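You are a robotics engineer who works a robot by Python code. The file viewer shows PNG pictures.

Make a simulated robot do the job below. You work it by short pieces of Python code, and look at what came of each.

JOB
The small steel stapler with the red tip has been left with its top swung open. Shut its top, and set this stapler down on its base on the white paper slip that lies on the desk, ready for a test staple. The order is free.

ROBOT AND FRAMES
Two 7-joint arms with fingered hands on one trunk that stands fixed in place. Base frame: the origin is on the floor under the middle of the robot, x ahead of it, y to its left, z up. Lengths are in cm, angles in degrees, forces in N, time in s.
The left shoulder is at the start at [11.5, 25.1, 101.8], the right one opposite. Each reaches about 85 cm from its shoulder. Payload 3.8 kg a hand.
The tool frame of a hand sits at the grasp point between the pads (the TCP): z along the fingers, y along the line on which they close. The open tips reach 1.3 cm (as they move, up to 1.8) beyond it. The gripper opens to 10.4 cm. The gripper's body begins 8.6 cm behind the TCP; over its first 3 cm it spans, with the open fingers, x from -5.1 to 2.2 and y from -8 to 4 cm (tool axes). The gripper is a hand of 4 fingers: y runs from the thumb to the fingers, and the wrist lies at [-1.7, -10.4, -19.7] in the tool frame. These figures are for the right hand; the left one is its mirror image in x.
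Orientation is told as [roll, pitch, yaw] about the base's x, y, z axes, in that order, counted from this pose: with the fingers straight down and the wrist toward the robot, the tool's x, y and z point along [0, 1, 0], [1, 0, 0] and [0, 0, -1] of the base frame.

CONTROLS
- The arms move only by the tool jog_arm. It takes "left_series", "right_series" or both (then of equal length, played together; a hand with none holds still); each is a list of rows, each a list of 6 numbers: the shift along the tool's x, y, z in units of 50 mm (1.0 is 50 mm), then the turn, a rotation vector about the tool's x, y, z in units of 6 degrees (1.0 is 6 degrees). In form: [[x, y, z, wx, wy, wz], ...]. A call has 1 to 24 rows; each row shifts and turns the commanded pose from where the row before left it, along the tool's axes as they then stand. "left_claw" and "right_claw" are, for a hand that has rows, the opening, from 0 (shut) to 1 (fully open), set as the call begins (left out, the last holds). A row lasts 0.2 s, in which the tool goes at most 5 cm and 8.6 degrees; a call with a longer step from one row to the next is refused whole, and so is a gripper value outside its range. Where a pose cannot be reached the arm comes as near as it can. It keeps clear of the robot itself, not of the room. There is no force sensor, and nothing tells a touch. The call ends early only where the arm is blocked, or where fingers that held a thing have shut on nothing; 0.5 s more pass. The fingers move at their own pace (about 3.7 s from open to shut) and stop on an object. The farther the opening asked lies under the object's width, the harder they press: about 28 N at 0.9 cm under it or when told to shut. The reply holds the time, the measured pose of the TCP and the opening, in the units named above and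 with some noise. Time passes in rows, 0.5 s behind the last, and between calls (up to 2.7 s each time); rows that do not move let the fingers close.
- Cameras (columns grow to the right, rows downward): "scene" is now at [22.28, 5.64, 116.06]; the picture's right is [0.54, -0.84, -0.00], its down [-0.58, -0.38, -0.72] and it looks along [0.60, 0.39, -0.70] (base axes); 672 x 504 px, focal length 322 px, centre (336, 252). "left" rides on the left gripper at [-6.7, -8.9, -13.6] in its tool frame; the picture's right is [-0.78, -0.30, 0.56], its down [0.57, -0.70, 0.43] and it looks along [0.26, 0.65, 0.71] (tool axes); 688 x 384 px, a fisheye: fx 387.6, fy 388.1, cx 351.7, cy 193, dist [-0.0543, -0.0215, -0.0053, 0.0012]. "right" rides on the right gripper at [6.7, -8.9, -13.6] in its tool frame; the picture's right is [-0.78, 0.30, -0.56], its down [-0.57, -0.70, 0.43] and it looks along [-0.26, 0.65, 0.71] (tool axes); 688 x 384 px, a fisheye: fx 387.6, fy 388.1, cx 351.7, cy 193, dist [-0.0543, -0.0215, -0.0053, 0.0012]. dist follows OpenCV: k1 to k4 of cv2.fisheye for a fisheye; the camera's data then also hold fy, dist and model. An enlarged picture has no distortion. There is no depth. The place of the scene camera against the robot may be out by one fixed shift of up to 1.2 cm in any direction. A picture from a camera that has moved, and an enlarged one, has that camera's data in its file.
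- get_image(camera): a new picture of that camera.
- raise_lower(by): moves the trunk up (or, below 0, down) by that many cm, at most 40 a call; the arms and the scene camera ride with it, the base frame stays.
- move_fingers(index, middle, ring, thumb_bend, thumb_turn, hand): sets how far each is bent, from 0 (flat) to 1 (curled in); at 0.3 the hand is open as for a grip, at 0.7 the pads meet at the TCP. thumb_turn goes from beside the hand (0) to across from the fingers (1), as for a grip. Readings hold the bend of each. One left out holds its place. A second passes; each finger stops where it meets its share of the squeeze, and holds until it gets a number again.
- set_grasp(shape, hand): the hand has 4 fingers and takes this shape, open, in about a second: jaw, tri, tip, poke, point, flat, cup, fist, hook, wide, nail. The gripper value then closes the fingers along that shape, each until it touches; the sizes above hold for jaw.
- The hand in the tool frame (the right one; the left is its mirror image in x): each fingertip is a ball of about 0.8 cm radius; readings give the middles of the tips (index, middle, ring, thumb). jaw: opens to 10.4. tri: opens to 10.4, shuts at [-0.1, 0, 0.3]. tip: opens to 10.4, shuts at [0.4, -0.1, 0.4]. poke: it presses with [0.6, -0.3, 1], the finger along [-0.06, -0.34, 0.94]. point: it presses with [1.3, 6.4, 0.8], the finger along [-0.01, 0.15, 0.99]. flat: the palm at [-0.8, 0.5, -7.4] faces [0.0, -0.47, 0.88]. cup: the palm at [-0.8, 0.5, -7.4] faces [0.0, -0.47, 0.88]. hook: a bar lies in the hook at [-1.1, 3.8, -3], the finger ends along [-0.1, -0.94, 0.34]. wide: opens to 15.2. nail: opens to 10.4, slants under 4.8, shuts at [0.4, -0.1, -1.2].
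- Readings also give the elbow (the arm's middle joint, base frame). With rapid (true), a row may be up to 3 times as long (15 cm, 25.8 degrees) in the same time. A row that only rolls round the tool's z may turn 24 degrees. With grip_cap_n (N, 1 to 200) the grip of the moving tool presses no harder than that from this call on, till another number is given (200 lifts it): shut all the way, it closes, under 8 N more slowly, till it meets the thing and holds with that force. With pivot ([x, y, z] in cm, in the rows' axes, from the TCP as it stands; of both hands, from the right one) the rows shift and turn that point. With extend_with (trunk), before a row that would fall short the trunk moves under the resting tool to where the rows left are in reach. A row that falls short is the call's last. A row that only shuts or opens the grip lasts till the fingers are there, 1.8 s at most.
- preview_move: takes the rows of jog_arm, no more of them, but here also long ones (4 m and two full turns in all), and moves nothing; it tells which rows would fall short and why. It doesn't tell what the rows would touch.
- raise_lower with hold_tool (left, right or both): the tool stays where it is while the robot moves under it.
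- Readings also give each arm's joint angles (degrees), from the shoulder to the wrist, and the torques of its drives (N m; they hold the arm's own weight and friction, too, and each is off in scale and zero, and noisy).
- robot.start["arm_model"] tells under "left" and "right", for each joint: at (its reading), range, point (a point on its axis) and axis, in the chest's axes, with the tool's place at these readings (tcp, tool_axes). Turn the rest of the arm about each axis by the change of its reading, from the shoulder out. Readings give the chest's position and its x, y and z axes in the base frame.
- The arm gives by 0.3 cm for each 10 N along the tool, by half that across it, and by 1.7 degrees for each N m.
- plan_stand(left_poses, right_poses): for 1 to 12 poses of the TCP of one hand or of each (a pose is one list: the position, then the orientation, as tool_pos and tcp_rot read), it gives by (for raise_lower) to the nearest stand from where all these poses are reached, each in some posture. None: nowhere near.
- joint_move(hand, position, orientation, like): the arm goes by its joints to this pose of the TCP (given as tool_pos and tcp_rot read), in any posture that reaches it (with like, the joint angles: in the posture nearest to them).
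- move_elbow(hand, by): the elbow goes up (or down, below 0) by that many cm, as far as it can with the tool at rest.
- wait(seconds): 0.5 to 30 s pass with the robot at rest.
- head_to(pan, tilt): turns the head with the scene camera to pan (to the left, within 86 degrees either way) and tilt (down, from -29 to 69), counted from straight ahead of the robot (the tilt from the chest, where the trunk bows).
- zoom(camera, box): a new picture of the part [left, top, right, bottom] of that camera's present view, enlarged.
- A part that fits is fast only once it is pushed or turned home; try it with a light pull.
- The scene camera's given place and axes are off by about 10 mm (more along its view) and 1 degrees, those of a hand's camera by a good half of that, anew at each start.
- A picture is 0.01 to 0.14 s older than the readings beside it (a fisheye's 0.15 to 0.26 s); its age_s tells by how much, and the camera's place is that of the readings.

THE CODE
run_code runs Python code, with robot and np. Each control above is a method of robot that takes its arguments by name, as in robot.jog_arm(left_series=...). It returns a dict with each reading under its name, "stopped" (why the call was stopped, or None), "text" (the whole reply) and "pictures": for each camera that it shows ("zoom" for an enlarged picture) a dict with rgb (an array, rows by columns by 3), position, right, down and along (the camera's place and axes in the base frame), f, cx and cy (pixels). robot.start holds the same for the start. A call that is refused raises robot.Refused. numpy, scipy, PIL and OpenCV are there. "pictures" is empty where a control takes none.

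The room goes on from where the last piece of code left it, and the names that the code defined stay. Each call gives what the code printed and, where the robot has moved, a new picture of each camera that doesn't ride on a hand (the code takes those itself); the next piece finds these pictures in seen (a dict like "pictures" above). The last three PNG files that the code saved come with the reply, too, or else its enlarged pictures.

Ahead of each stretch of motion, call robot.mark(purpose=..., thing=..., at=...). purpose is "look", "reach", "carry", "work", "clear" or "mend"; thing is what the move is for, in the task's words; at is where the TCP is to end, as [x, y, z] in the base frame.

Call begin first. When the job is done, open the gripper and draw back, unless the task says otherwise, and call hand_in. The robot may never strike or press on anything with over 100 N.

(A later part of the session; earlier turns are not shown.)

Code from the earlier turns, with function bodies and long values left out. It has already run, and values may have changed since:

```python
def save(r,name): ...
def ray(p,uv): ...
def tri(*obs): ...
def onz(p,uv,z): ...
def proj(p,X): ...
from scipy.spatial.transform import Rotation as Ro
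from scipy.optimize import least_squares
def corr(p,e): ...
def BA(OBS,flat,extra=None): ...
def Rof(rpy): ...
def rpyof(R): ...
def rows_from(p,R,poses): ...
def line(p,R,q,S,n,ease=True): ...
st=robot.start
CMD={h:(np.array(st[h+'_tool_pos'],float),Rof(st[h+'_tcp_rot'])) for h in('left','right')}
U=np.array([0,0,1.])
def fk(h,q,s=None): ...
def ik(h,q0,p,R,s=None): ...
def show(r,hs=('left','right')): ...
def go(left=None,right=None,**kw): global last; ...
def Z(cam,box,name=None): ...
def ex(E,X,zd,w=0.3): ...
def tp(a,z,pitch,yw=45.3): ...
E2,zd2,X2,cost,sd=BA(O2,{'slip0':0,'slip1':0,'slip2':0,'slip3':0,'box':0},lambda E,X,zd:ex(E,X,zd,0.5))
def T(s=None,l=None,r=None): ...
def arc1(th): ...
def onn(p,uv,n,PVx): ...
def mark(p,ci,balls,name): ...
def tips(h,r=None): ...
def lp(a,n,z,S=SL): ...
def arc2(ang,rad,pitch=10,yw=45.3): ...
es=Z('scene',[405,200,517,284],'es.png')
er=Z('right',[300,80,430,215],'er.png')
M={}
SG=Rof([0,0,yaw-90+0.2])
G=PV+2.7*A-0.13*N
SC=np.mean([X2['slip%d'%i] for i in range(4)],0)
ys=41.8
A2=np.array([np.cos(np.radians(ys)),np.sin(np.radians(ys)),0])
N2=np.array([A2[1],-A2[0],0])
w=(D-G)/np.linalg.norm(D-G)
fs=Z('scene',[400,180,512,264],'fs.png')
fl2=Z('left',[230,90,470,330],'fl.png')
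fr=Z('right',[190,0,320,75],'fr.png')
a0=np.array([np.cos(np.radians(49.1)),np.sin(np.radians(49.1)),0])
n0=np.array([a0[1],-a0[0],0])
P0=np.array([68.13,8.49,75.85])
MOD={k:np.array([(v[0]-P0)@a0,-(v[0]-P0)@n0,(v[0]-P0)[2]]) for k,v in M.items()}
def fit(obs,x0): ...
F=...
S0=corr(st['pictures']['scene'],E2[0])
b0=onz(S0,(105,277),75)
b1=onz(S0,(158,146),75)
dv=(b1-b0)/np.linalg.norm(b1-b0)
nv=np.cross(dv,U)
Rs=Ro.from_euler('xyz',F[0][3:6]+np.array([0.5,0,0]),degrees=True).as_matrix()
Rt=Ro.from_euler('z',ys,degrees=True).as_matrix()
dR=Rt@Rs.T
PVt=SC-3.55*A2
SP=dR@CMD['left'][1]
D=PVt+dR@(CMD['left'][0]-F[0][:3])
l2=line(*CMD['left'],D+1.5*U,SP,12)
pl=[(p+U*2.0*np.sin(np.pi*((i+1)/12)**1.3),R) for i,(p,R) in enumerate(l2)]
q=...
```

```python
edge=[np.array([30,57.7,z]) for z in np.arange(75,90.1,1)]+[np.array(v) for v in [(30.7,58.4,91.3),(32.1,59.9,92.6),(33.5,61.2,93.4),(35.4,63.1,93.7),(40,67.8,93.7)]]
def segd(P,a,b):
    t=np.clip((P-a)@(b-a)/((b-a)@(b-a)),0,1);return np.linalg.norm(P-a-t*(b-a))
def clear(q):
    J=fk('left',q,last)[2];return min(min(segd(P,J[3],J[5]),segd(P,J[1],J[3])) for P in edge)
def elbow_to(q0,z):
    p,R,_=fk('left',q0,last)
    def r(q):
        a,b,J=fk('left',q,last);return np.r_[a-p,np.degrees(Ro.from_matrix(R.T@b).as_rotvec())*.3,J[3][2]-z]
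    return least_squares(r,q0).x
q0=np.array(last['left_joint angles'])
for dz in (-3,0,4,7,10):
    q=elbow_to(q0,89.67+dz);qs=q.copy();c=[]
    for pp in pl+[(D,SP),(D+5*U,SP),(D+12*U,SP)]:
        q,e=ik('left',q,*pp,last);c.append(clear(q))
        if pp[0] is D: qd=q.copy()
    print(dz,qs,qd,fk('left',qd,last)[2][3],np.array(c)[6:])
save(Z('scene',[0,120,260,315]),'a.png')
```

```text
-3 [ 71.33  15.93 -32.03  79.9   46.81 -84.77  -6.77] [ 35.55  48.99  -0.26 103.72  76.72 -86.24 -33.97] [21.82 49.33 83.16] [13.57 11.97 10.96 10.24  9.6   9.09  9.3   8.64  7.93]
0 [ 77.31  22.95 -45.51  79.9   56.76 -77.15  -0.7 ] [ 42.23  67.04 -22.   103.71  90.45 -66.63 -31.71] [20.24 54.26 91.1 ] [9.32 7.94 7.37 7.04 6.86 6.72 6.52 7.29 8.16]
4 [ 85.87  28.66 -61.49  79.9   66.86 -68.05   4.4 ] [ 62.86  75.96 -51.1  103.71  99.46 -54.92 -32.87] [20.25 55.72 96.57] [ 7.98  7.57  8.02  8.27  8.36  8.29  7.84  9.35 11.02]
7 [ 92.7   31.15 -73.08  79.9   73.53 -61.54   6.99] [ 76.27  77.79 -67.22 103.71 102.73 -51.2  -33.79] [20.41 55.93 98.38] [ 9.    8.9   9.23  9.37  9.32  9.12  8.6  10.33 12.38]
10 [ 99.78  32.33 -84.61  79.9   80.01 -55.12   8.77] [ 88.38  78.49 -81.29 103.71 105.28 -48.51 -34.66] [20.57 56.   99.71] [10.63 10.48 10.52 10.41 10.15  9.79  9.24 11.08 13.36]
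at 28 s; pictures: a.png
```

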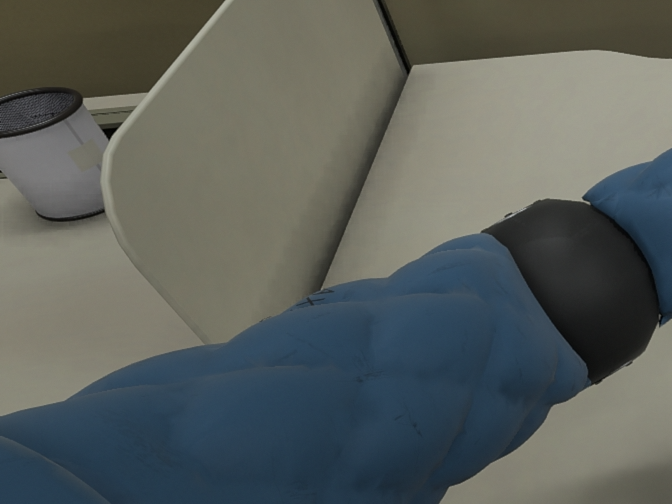

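```python
robot.mark(purpose='carry',thing='stapler with the red tip',at=[float(v) for v in D])
last=robot.move_elbow(hand='left',by=9);show(last,['left']);print(last['left_elbow'])
q=np.array(last['left_joint angles']);c=[]
for pp in pl+[(D,SP)]:
    q,e=ik('left',q,*pp,last);c.append(clear(q))
print(np.array(c))
if min(c)>7.5 and not last['stopped']:
    r=go(left=pl);print(r['left_elbow'],clear(np.array(r['left_joint angles'])))
    hs=Z('scene',[240,195,352,279],'hs.png');hl=Z('left',[190,40,520,370],'hl.png')
```

```text
t 29.8 stopped None chest [10.1, -0.06, 102.11]
left [69.95, 11.93, 80.34] [0.0, 0.0, -40.2] cmd [70.09 11.95 80.13] [  0.    0.  -40.2] w 1.34 [0.66, 0.66, 1.0, 0.65, 1.0]
  tips [[-0.75, 1.4, 0.32], [1.12, 1.33, 0.41], [2.99, -0.47, -6.46], [0.08, -1.49, 0.21]] 
  q [98.6, 32.2, -82.6, 79.9, 78.9, -56.4, 8.5] tq [14.53, 0.71, 6.28, 1.22, -0.04, 0.72, -0.05]
[39.96, 39.71, 99.12]
[21.21 19.33 17.2  14.98 12.9  11.23 10.27 10.16 10.26 10.21  9.99  9.66  9.12]
t 33.3 stopped None chest [9.86, 0.03, 102.35]
left [54.6, 36.34, 78.46] [1.2, -2.1, -50.7] cmd [54.72 36.57 78.43] [  1.36  -2.41 -50.85] w 1.12 [0.66, 0.67, 1.0, 0.66, 1.0]
  tips [[-0.75, 1.4, 0.32], [1.06, 1.21, 0.43], [3.01, -0.34, -6.42], [-0.06, -1.48, 0.31]] 
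  q [85.2, 79.0, -74.5, 105.6, 103.6, -52.0, -31.7] tq [8.45, 3.31, 6.24, 0.33, 0.44, 0.67, 0.05]
[20.16, 56.14, 99.51] 9.899238678238486
at 33 s; pictures: scene, hs.png, hl.png
```

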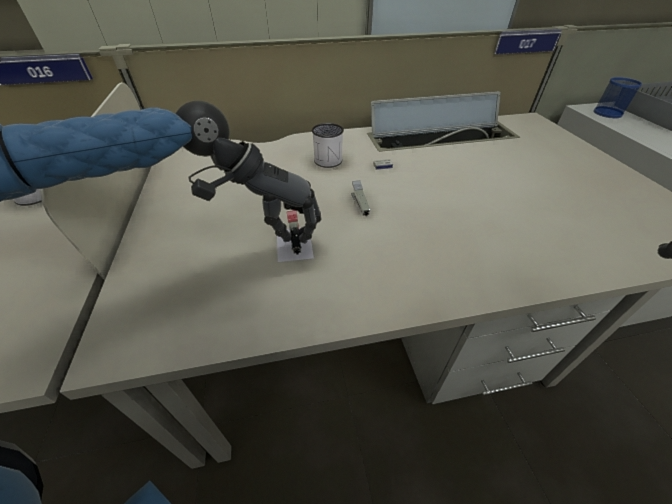

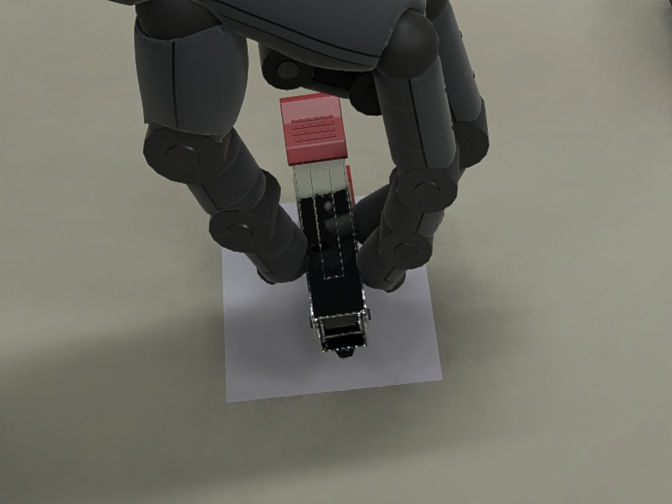

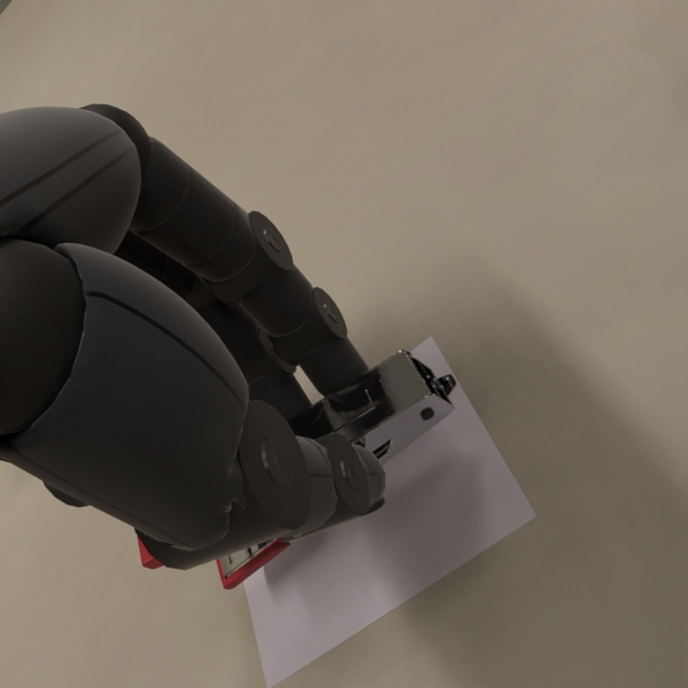

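```python
def fit2(obs,x0):
    def res(x):
        Rm=Ro.from_euler('xyz',x[3:6],degrees=True).as_matrix();o=[]
        for j,(ci,p,d) in enumerate(obs):
            sh=x[6+3*j:9+3*j];o+=list(sh/0.2)
            for k,uv in d.items():
                P=X2[k] if k.startswith('slip') else x[:3]+Rm@MOD[k]
                o+=list((proj(corr(p,E2[ci]),P+sh)-uv)/1.5)
        return np.array(o)
    s=least_squares(res,np.r_[x0,np.zeros(3*len(obs))]);return s.x,s.cost,np.sqrt(np.diag(np.linalg.inv(s.jac.T@s.jac)))[:6]
F2=fit2([(0,hs,{'tipL':(280,99),'tipR':(338,94),'capL':(288,165),'capR':(347,158),'rearL':(314,318),'rearR':(365,311),'botL':(323,351),'botR':(367,346),'slip2':(442,379),'slip3':(226.5,402)}),
(1,hl,{'piv':(427,413),'rearL':(431,393),'rearR':(404,350),'botL':(455,409),'foot':(221,582),'footEnd':(290,544),'slip2':(431,335),'slip3':(537,516),'slip0':(269,689)})],list(PVt+1.5*U)+[0,0,42])
print(F2);d=F2[0][:3]-PVt;print(d@A2,d@N2,d[2])
```

```text
(array([52.91, 34.53, 77.22, -0.89,  0.33, 43.23,  0.12,  0.09, -0.11,  0.  ,  0.01,  0.01]), np.float64(22.359042265081342), array([0.04, 0.03, 0.05, 0.72, 0.36, 0.28]))
-0.2905975678189446 0.32409120099483857 1.3927004463966313
at 33 s; pictures: none, as the robot has not moved
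```

```python
SP2=Ro.from_euler('z',-1.2,degrees=True).as_matrix()@SP
D2=D+0.3*A2-0.24*N2;D2[2]=76.9
robot.mark(purpose='carry',thing='stapler with the red tip',at=[float(v) for v in D2])
r=go(left=[((D+D2)/2+1.2*U,SP2),(D2+0.8*U,SP2),(D2+0.4*U,SP2),(D2+0.15*U,SP2),(D2,SP2)])
hs=Z('scene',[240,195,352,279],'hs.png');hl=Z('left',[190,40,520,370],'hl.png')
```

```text
t 34.6 stopped None chest [9.86, 0.04, 102.36]
left [54.56, 36.81, 76.98] [1.5, -2.1, -52.1] cmd [54.78 36.95 76.9 ] [  1.36  -2.41 -52.05] w 1.12 [0.66, 0.67, 1.0, 0.66, 1.0]
  tips [[-0.75, 1.4, 0.32], [1.06, 1.21, 0.43], [3.01, -0.34, -6.42], [-0.06, -1.48, 0.31]] 
  q [83.3, 79.0, -74.9, 104.4, 104.7, -50.5, -35.4] tq [8.0, 3.81, 5.92, 0.99, 0.46, 0.62, 0.04]
at 35 s; pictures: scene, hs.png, hl.png
```

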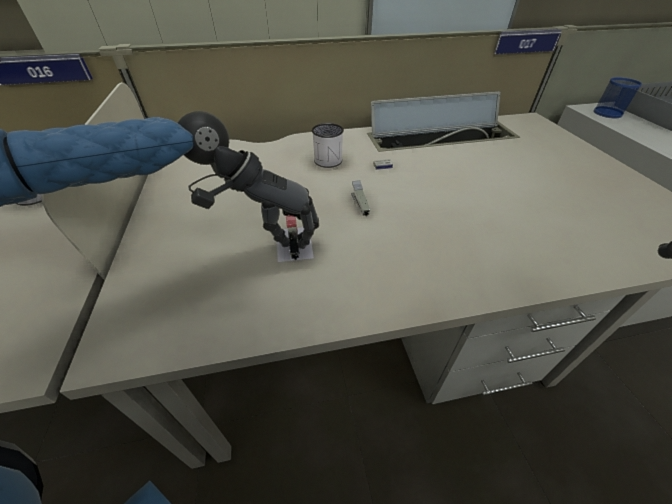

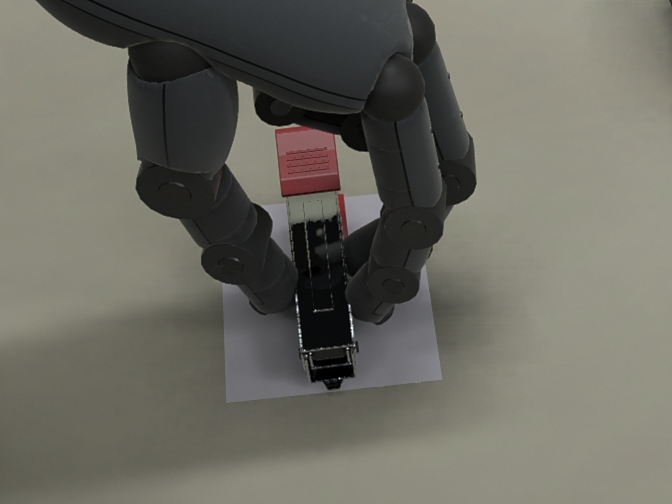

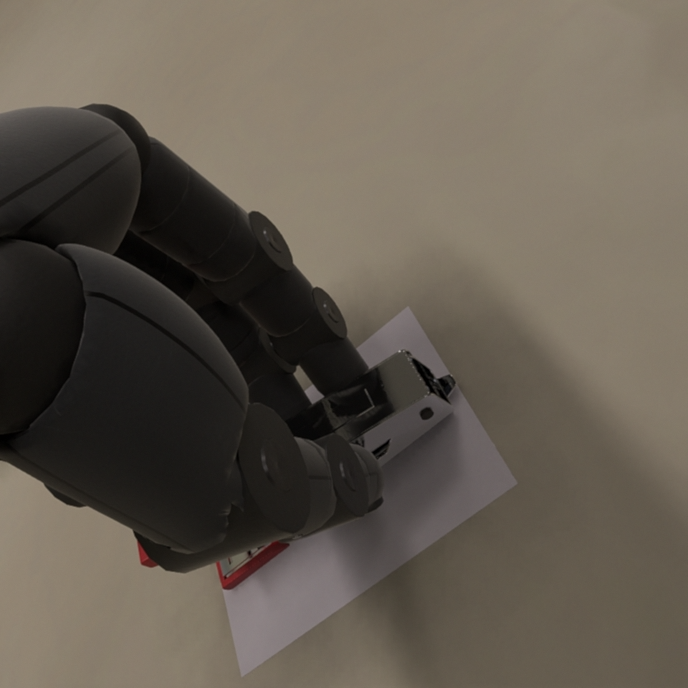

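```python
F3=fit2([(0,hs,{'tipL':(275,130),'capL':(282,196),'capR':(340,190),'rearL':(303,350),'rearR':(353,344),'botL':(312,382),'botR':(355,377),'slip2':(442,379.5),'slip3':(226.5,402.5)}),
(1,hl,{'piv':(426.5,413),'rearL':(430,393),'rearR':(404,350),'botL':(454,409),'foot':(221,582),'footEnd':(290,544),'slip2':(408,306),'slip3':(518,482),'slip0':(242,678)})],list(PVt)+[0,0,42])
print(F3);d=F3[0][:3]-PVt;print(d@A2,d@N2,d[2])
if d[2]<0.12:
    robot.mark(purpose='clear',thing='stapler with the red tip',at=[50.,32.,95.])
    r=go(left=[(D2,SP2)],left_claw=0.42)
    hs=Z('scene',[240,195,352,279],'hs.png');hl=Z('left',[190,40,520,370],'hl.png')
```

```text
(array([52.77, 34.92, 75.92, -1.67,  0.02, 41.76,  0.03,  0.06, -0.08, -0.05,  0.15, -0.11]), np.float64(22.060692938413307), array([0.04, 0.02, 0.05, 0.75, 0.38, 0.28]))
-0.12768131387711595 -0.060618193941388725 0.08725547503415498
t 36.2 stopped None chest [9.86, 0.03, 102.35]
left [54.56, 36.81, 76.99] [1.5, -2.1, -52.1] cmd [54.78 36.95 76.9 ] [  1.36  -2.41 -52.05] w 4.3 [0.53, 0.53, 0.95, 0.54, 1.0]
  tips [[-0.99, 2.97, 0.4], [1.09, 2.93, 0.4], [3.01, -0.77, -5.5], [-0.05, -3.01, 0.31]] 
  q [83.3, 79.0, -74.9, 104.4, 104.7, -50.5, -35.4] tq [8.2, 3.49, 5.47, 0.33, 0.57, 0.67, 0.03]
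at 36 s; pictures: scene, hs.png, hl.png
```

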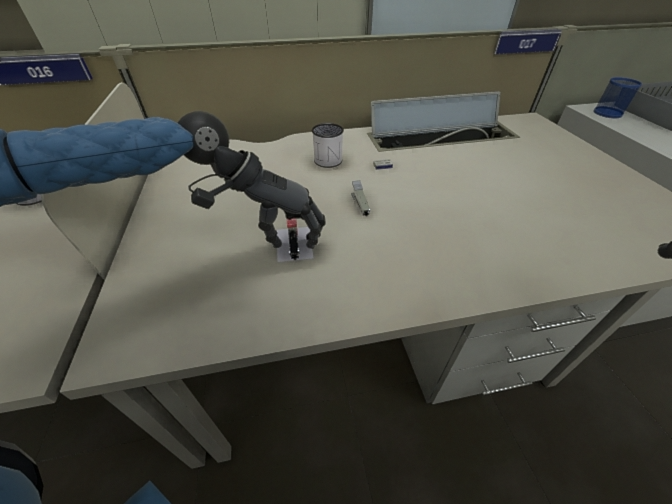

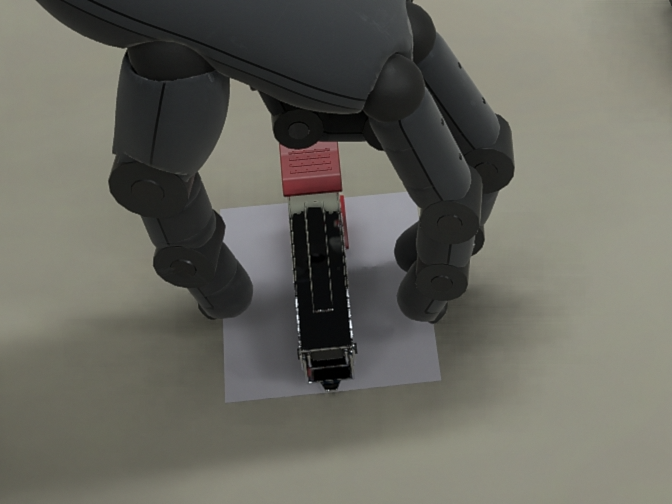

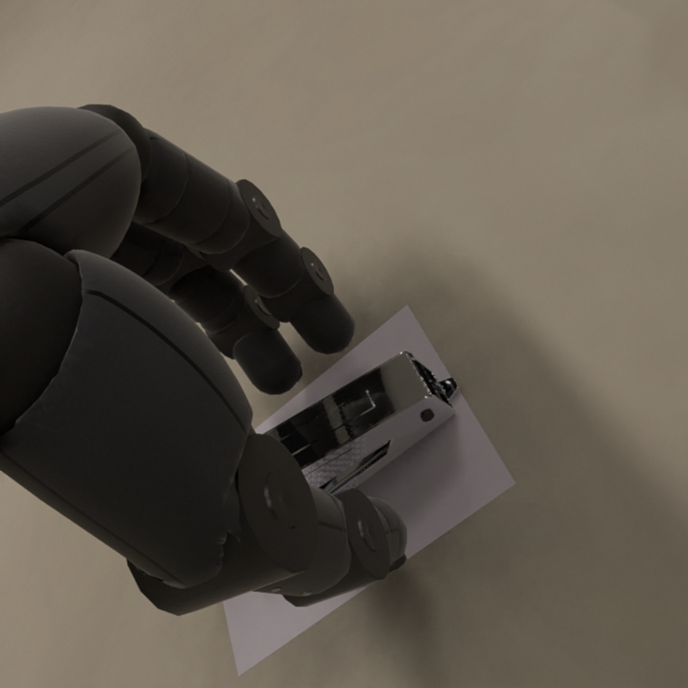

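```python
end=np.array([52.5,33.5,94.]);SE=Rof([0,0,-42])
p1=[(D2+1.0*U,SP2),(D2+3*U,SP2),(D2+5.5*U,SP2)]
pl=p1+line(*p1[-1],end,SE,5,ease=False)
q=np.array(last['left_joint angles']);c=[]
for pp in pl:
    q,e=ik('left',q,*pp,last);c.append(clear(q))
print(np.array(c))
pv=robot.preview_move(left_series=rows_from(*CMD['left'],pl))['text'];print(pv)
if 'short' not in pv and min(c)>8:
    robot.mark(purpose='clear',thing='stapler with the red tip',at=[float(v) for v in end])
    r=go(left=pl,left_claw=1.0)
    hs=Z('scene',[240,195,352,279],'hs.png');L5=robot.get_image(camera='left')['pictures']['left'];save(L5,'l.png')
    u,v=proj(corr(L5,E2[1]),SC+U);hl=Z('left',[u-85,max(0,v-85),u+85,min(384,v+85)],'hl.png')
```

```text
[ 9.22  9.95 10.86 11.9  12.84 13.64 14.26 14.69]
every row is in reach
left fingertips at the last pose, as now bent (base frame): [[54.0, 30.7, 93.6], [55.2, 32.3, 93.7], [53.8, 36.1, 99.6], [50.1, 35.4, 93.8]]
t 38.3 stopped None chest [9.86, 0.02, 102.38]
left [52.37, 33.45, 94.09] [0.0, 0.2, -42.2] cmd [52.5 33.5 94. ] [  0.   0. -42.] w 9.47 [0.3, 0.3, 0.95, 0.35, 0.98]
  tips [[-1.14, 5.85, 0.33], [1.06, 6.04, 0.36], [3.05, -0.69, -5.4], [0.02, -6.0, 0.13]] 
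  q [103.4, 76.7, -65.9, 112.0, 101.8, -74.4, -5.0] tq [7.85, 1.24, 5.0, -0.82, 0.13, 0.79, 0.03]
at 39 s; pictures: scene, hs.png, l.png, hl.png
```

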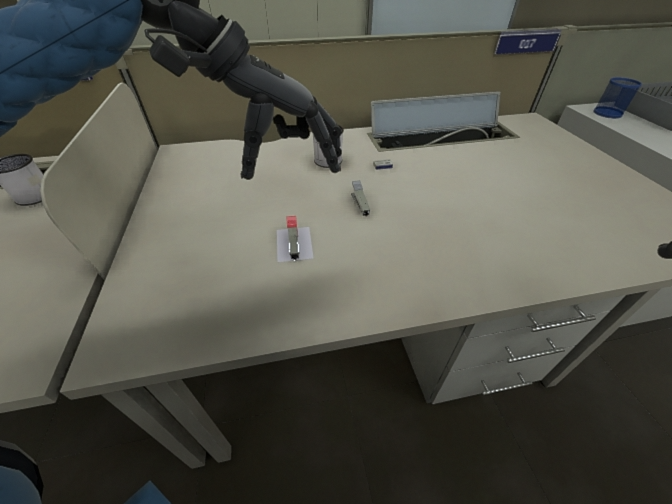

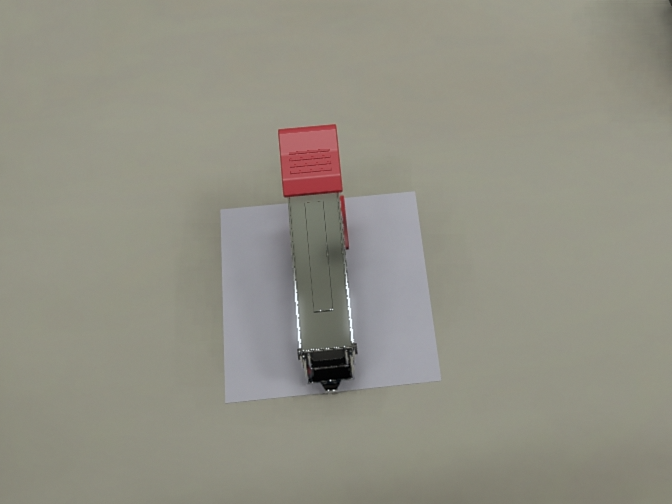

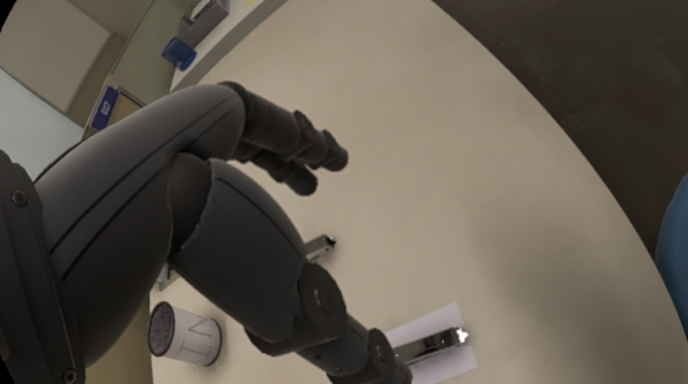

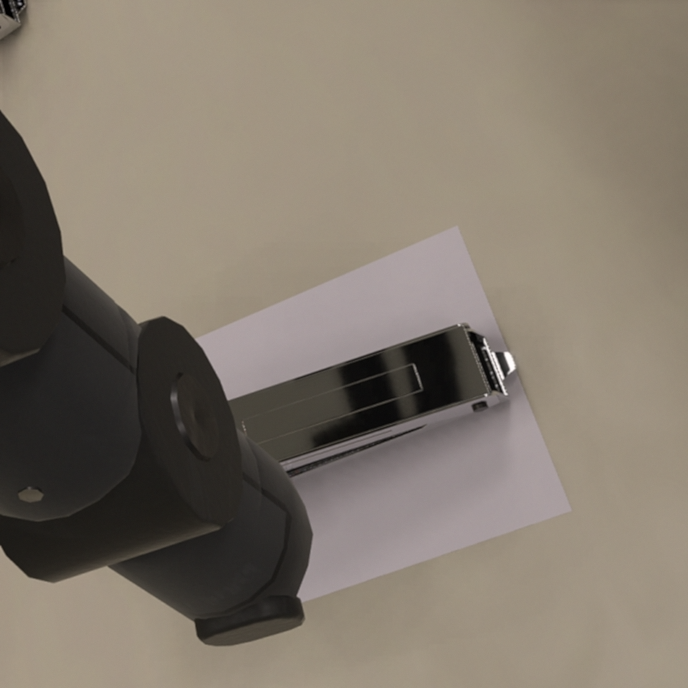

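```python
F4=fit2([(0,hs,{'tipL':(279,130),'tipR':(336,125),'capL':(283,196),'capR':(342,191),'rearL':(302,350),'rearR':(352,345),'botL':(309,383),'botR':(353,378),'slip2':(440.5,380),'slip3':(225.5,403),'slip0':(220.5,209),'slip1':(415,191.5)}),
(1,hl,{'piv':(479,406),'rearL':(489,395),'rearR':(464,324),'botL':(509,399),'slip2':(457,226),'slip3':(571,511)})],list(PVt)+[0,0,42])
print(F4);d=F4[0][:3]-PVt;print(d@A2,d@N2,d[2])
```

```text
(array([52.72, 34.95, 75.9 ,  2.24,  0.34, 42.23,  0.  ,  0.04, -0.03, -0.16,  0.24, -0.04]), np.float64(8.244718480653319), array([0.04, 0.03, 0.07, 1.06, 0.53, 0.46]))
-0.14484796621073542 -0.11343519240111997 0.07115699230379846
at 39 s; pictures: none, as the robot has not moved
```

Request:
hand_in()

```text
Handed in.
```

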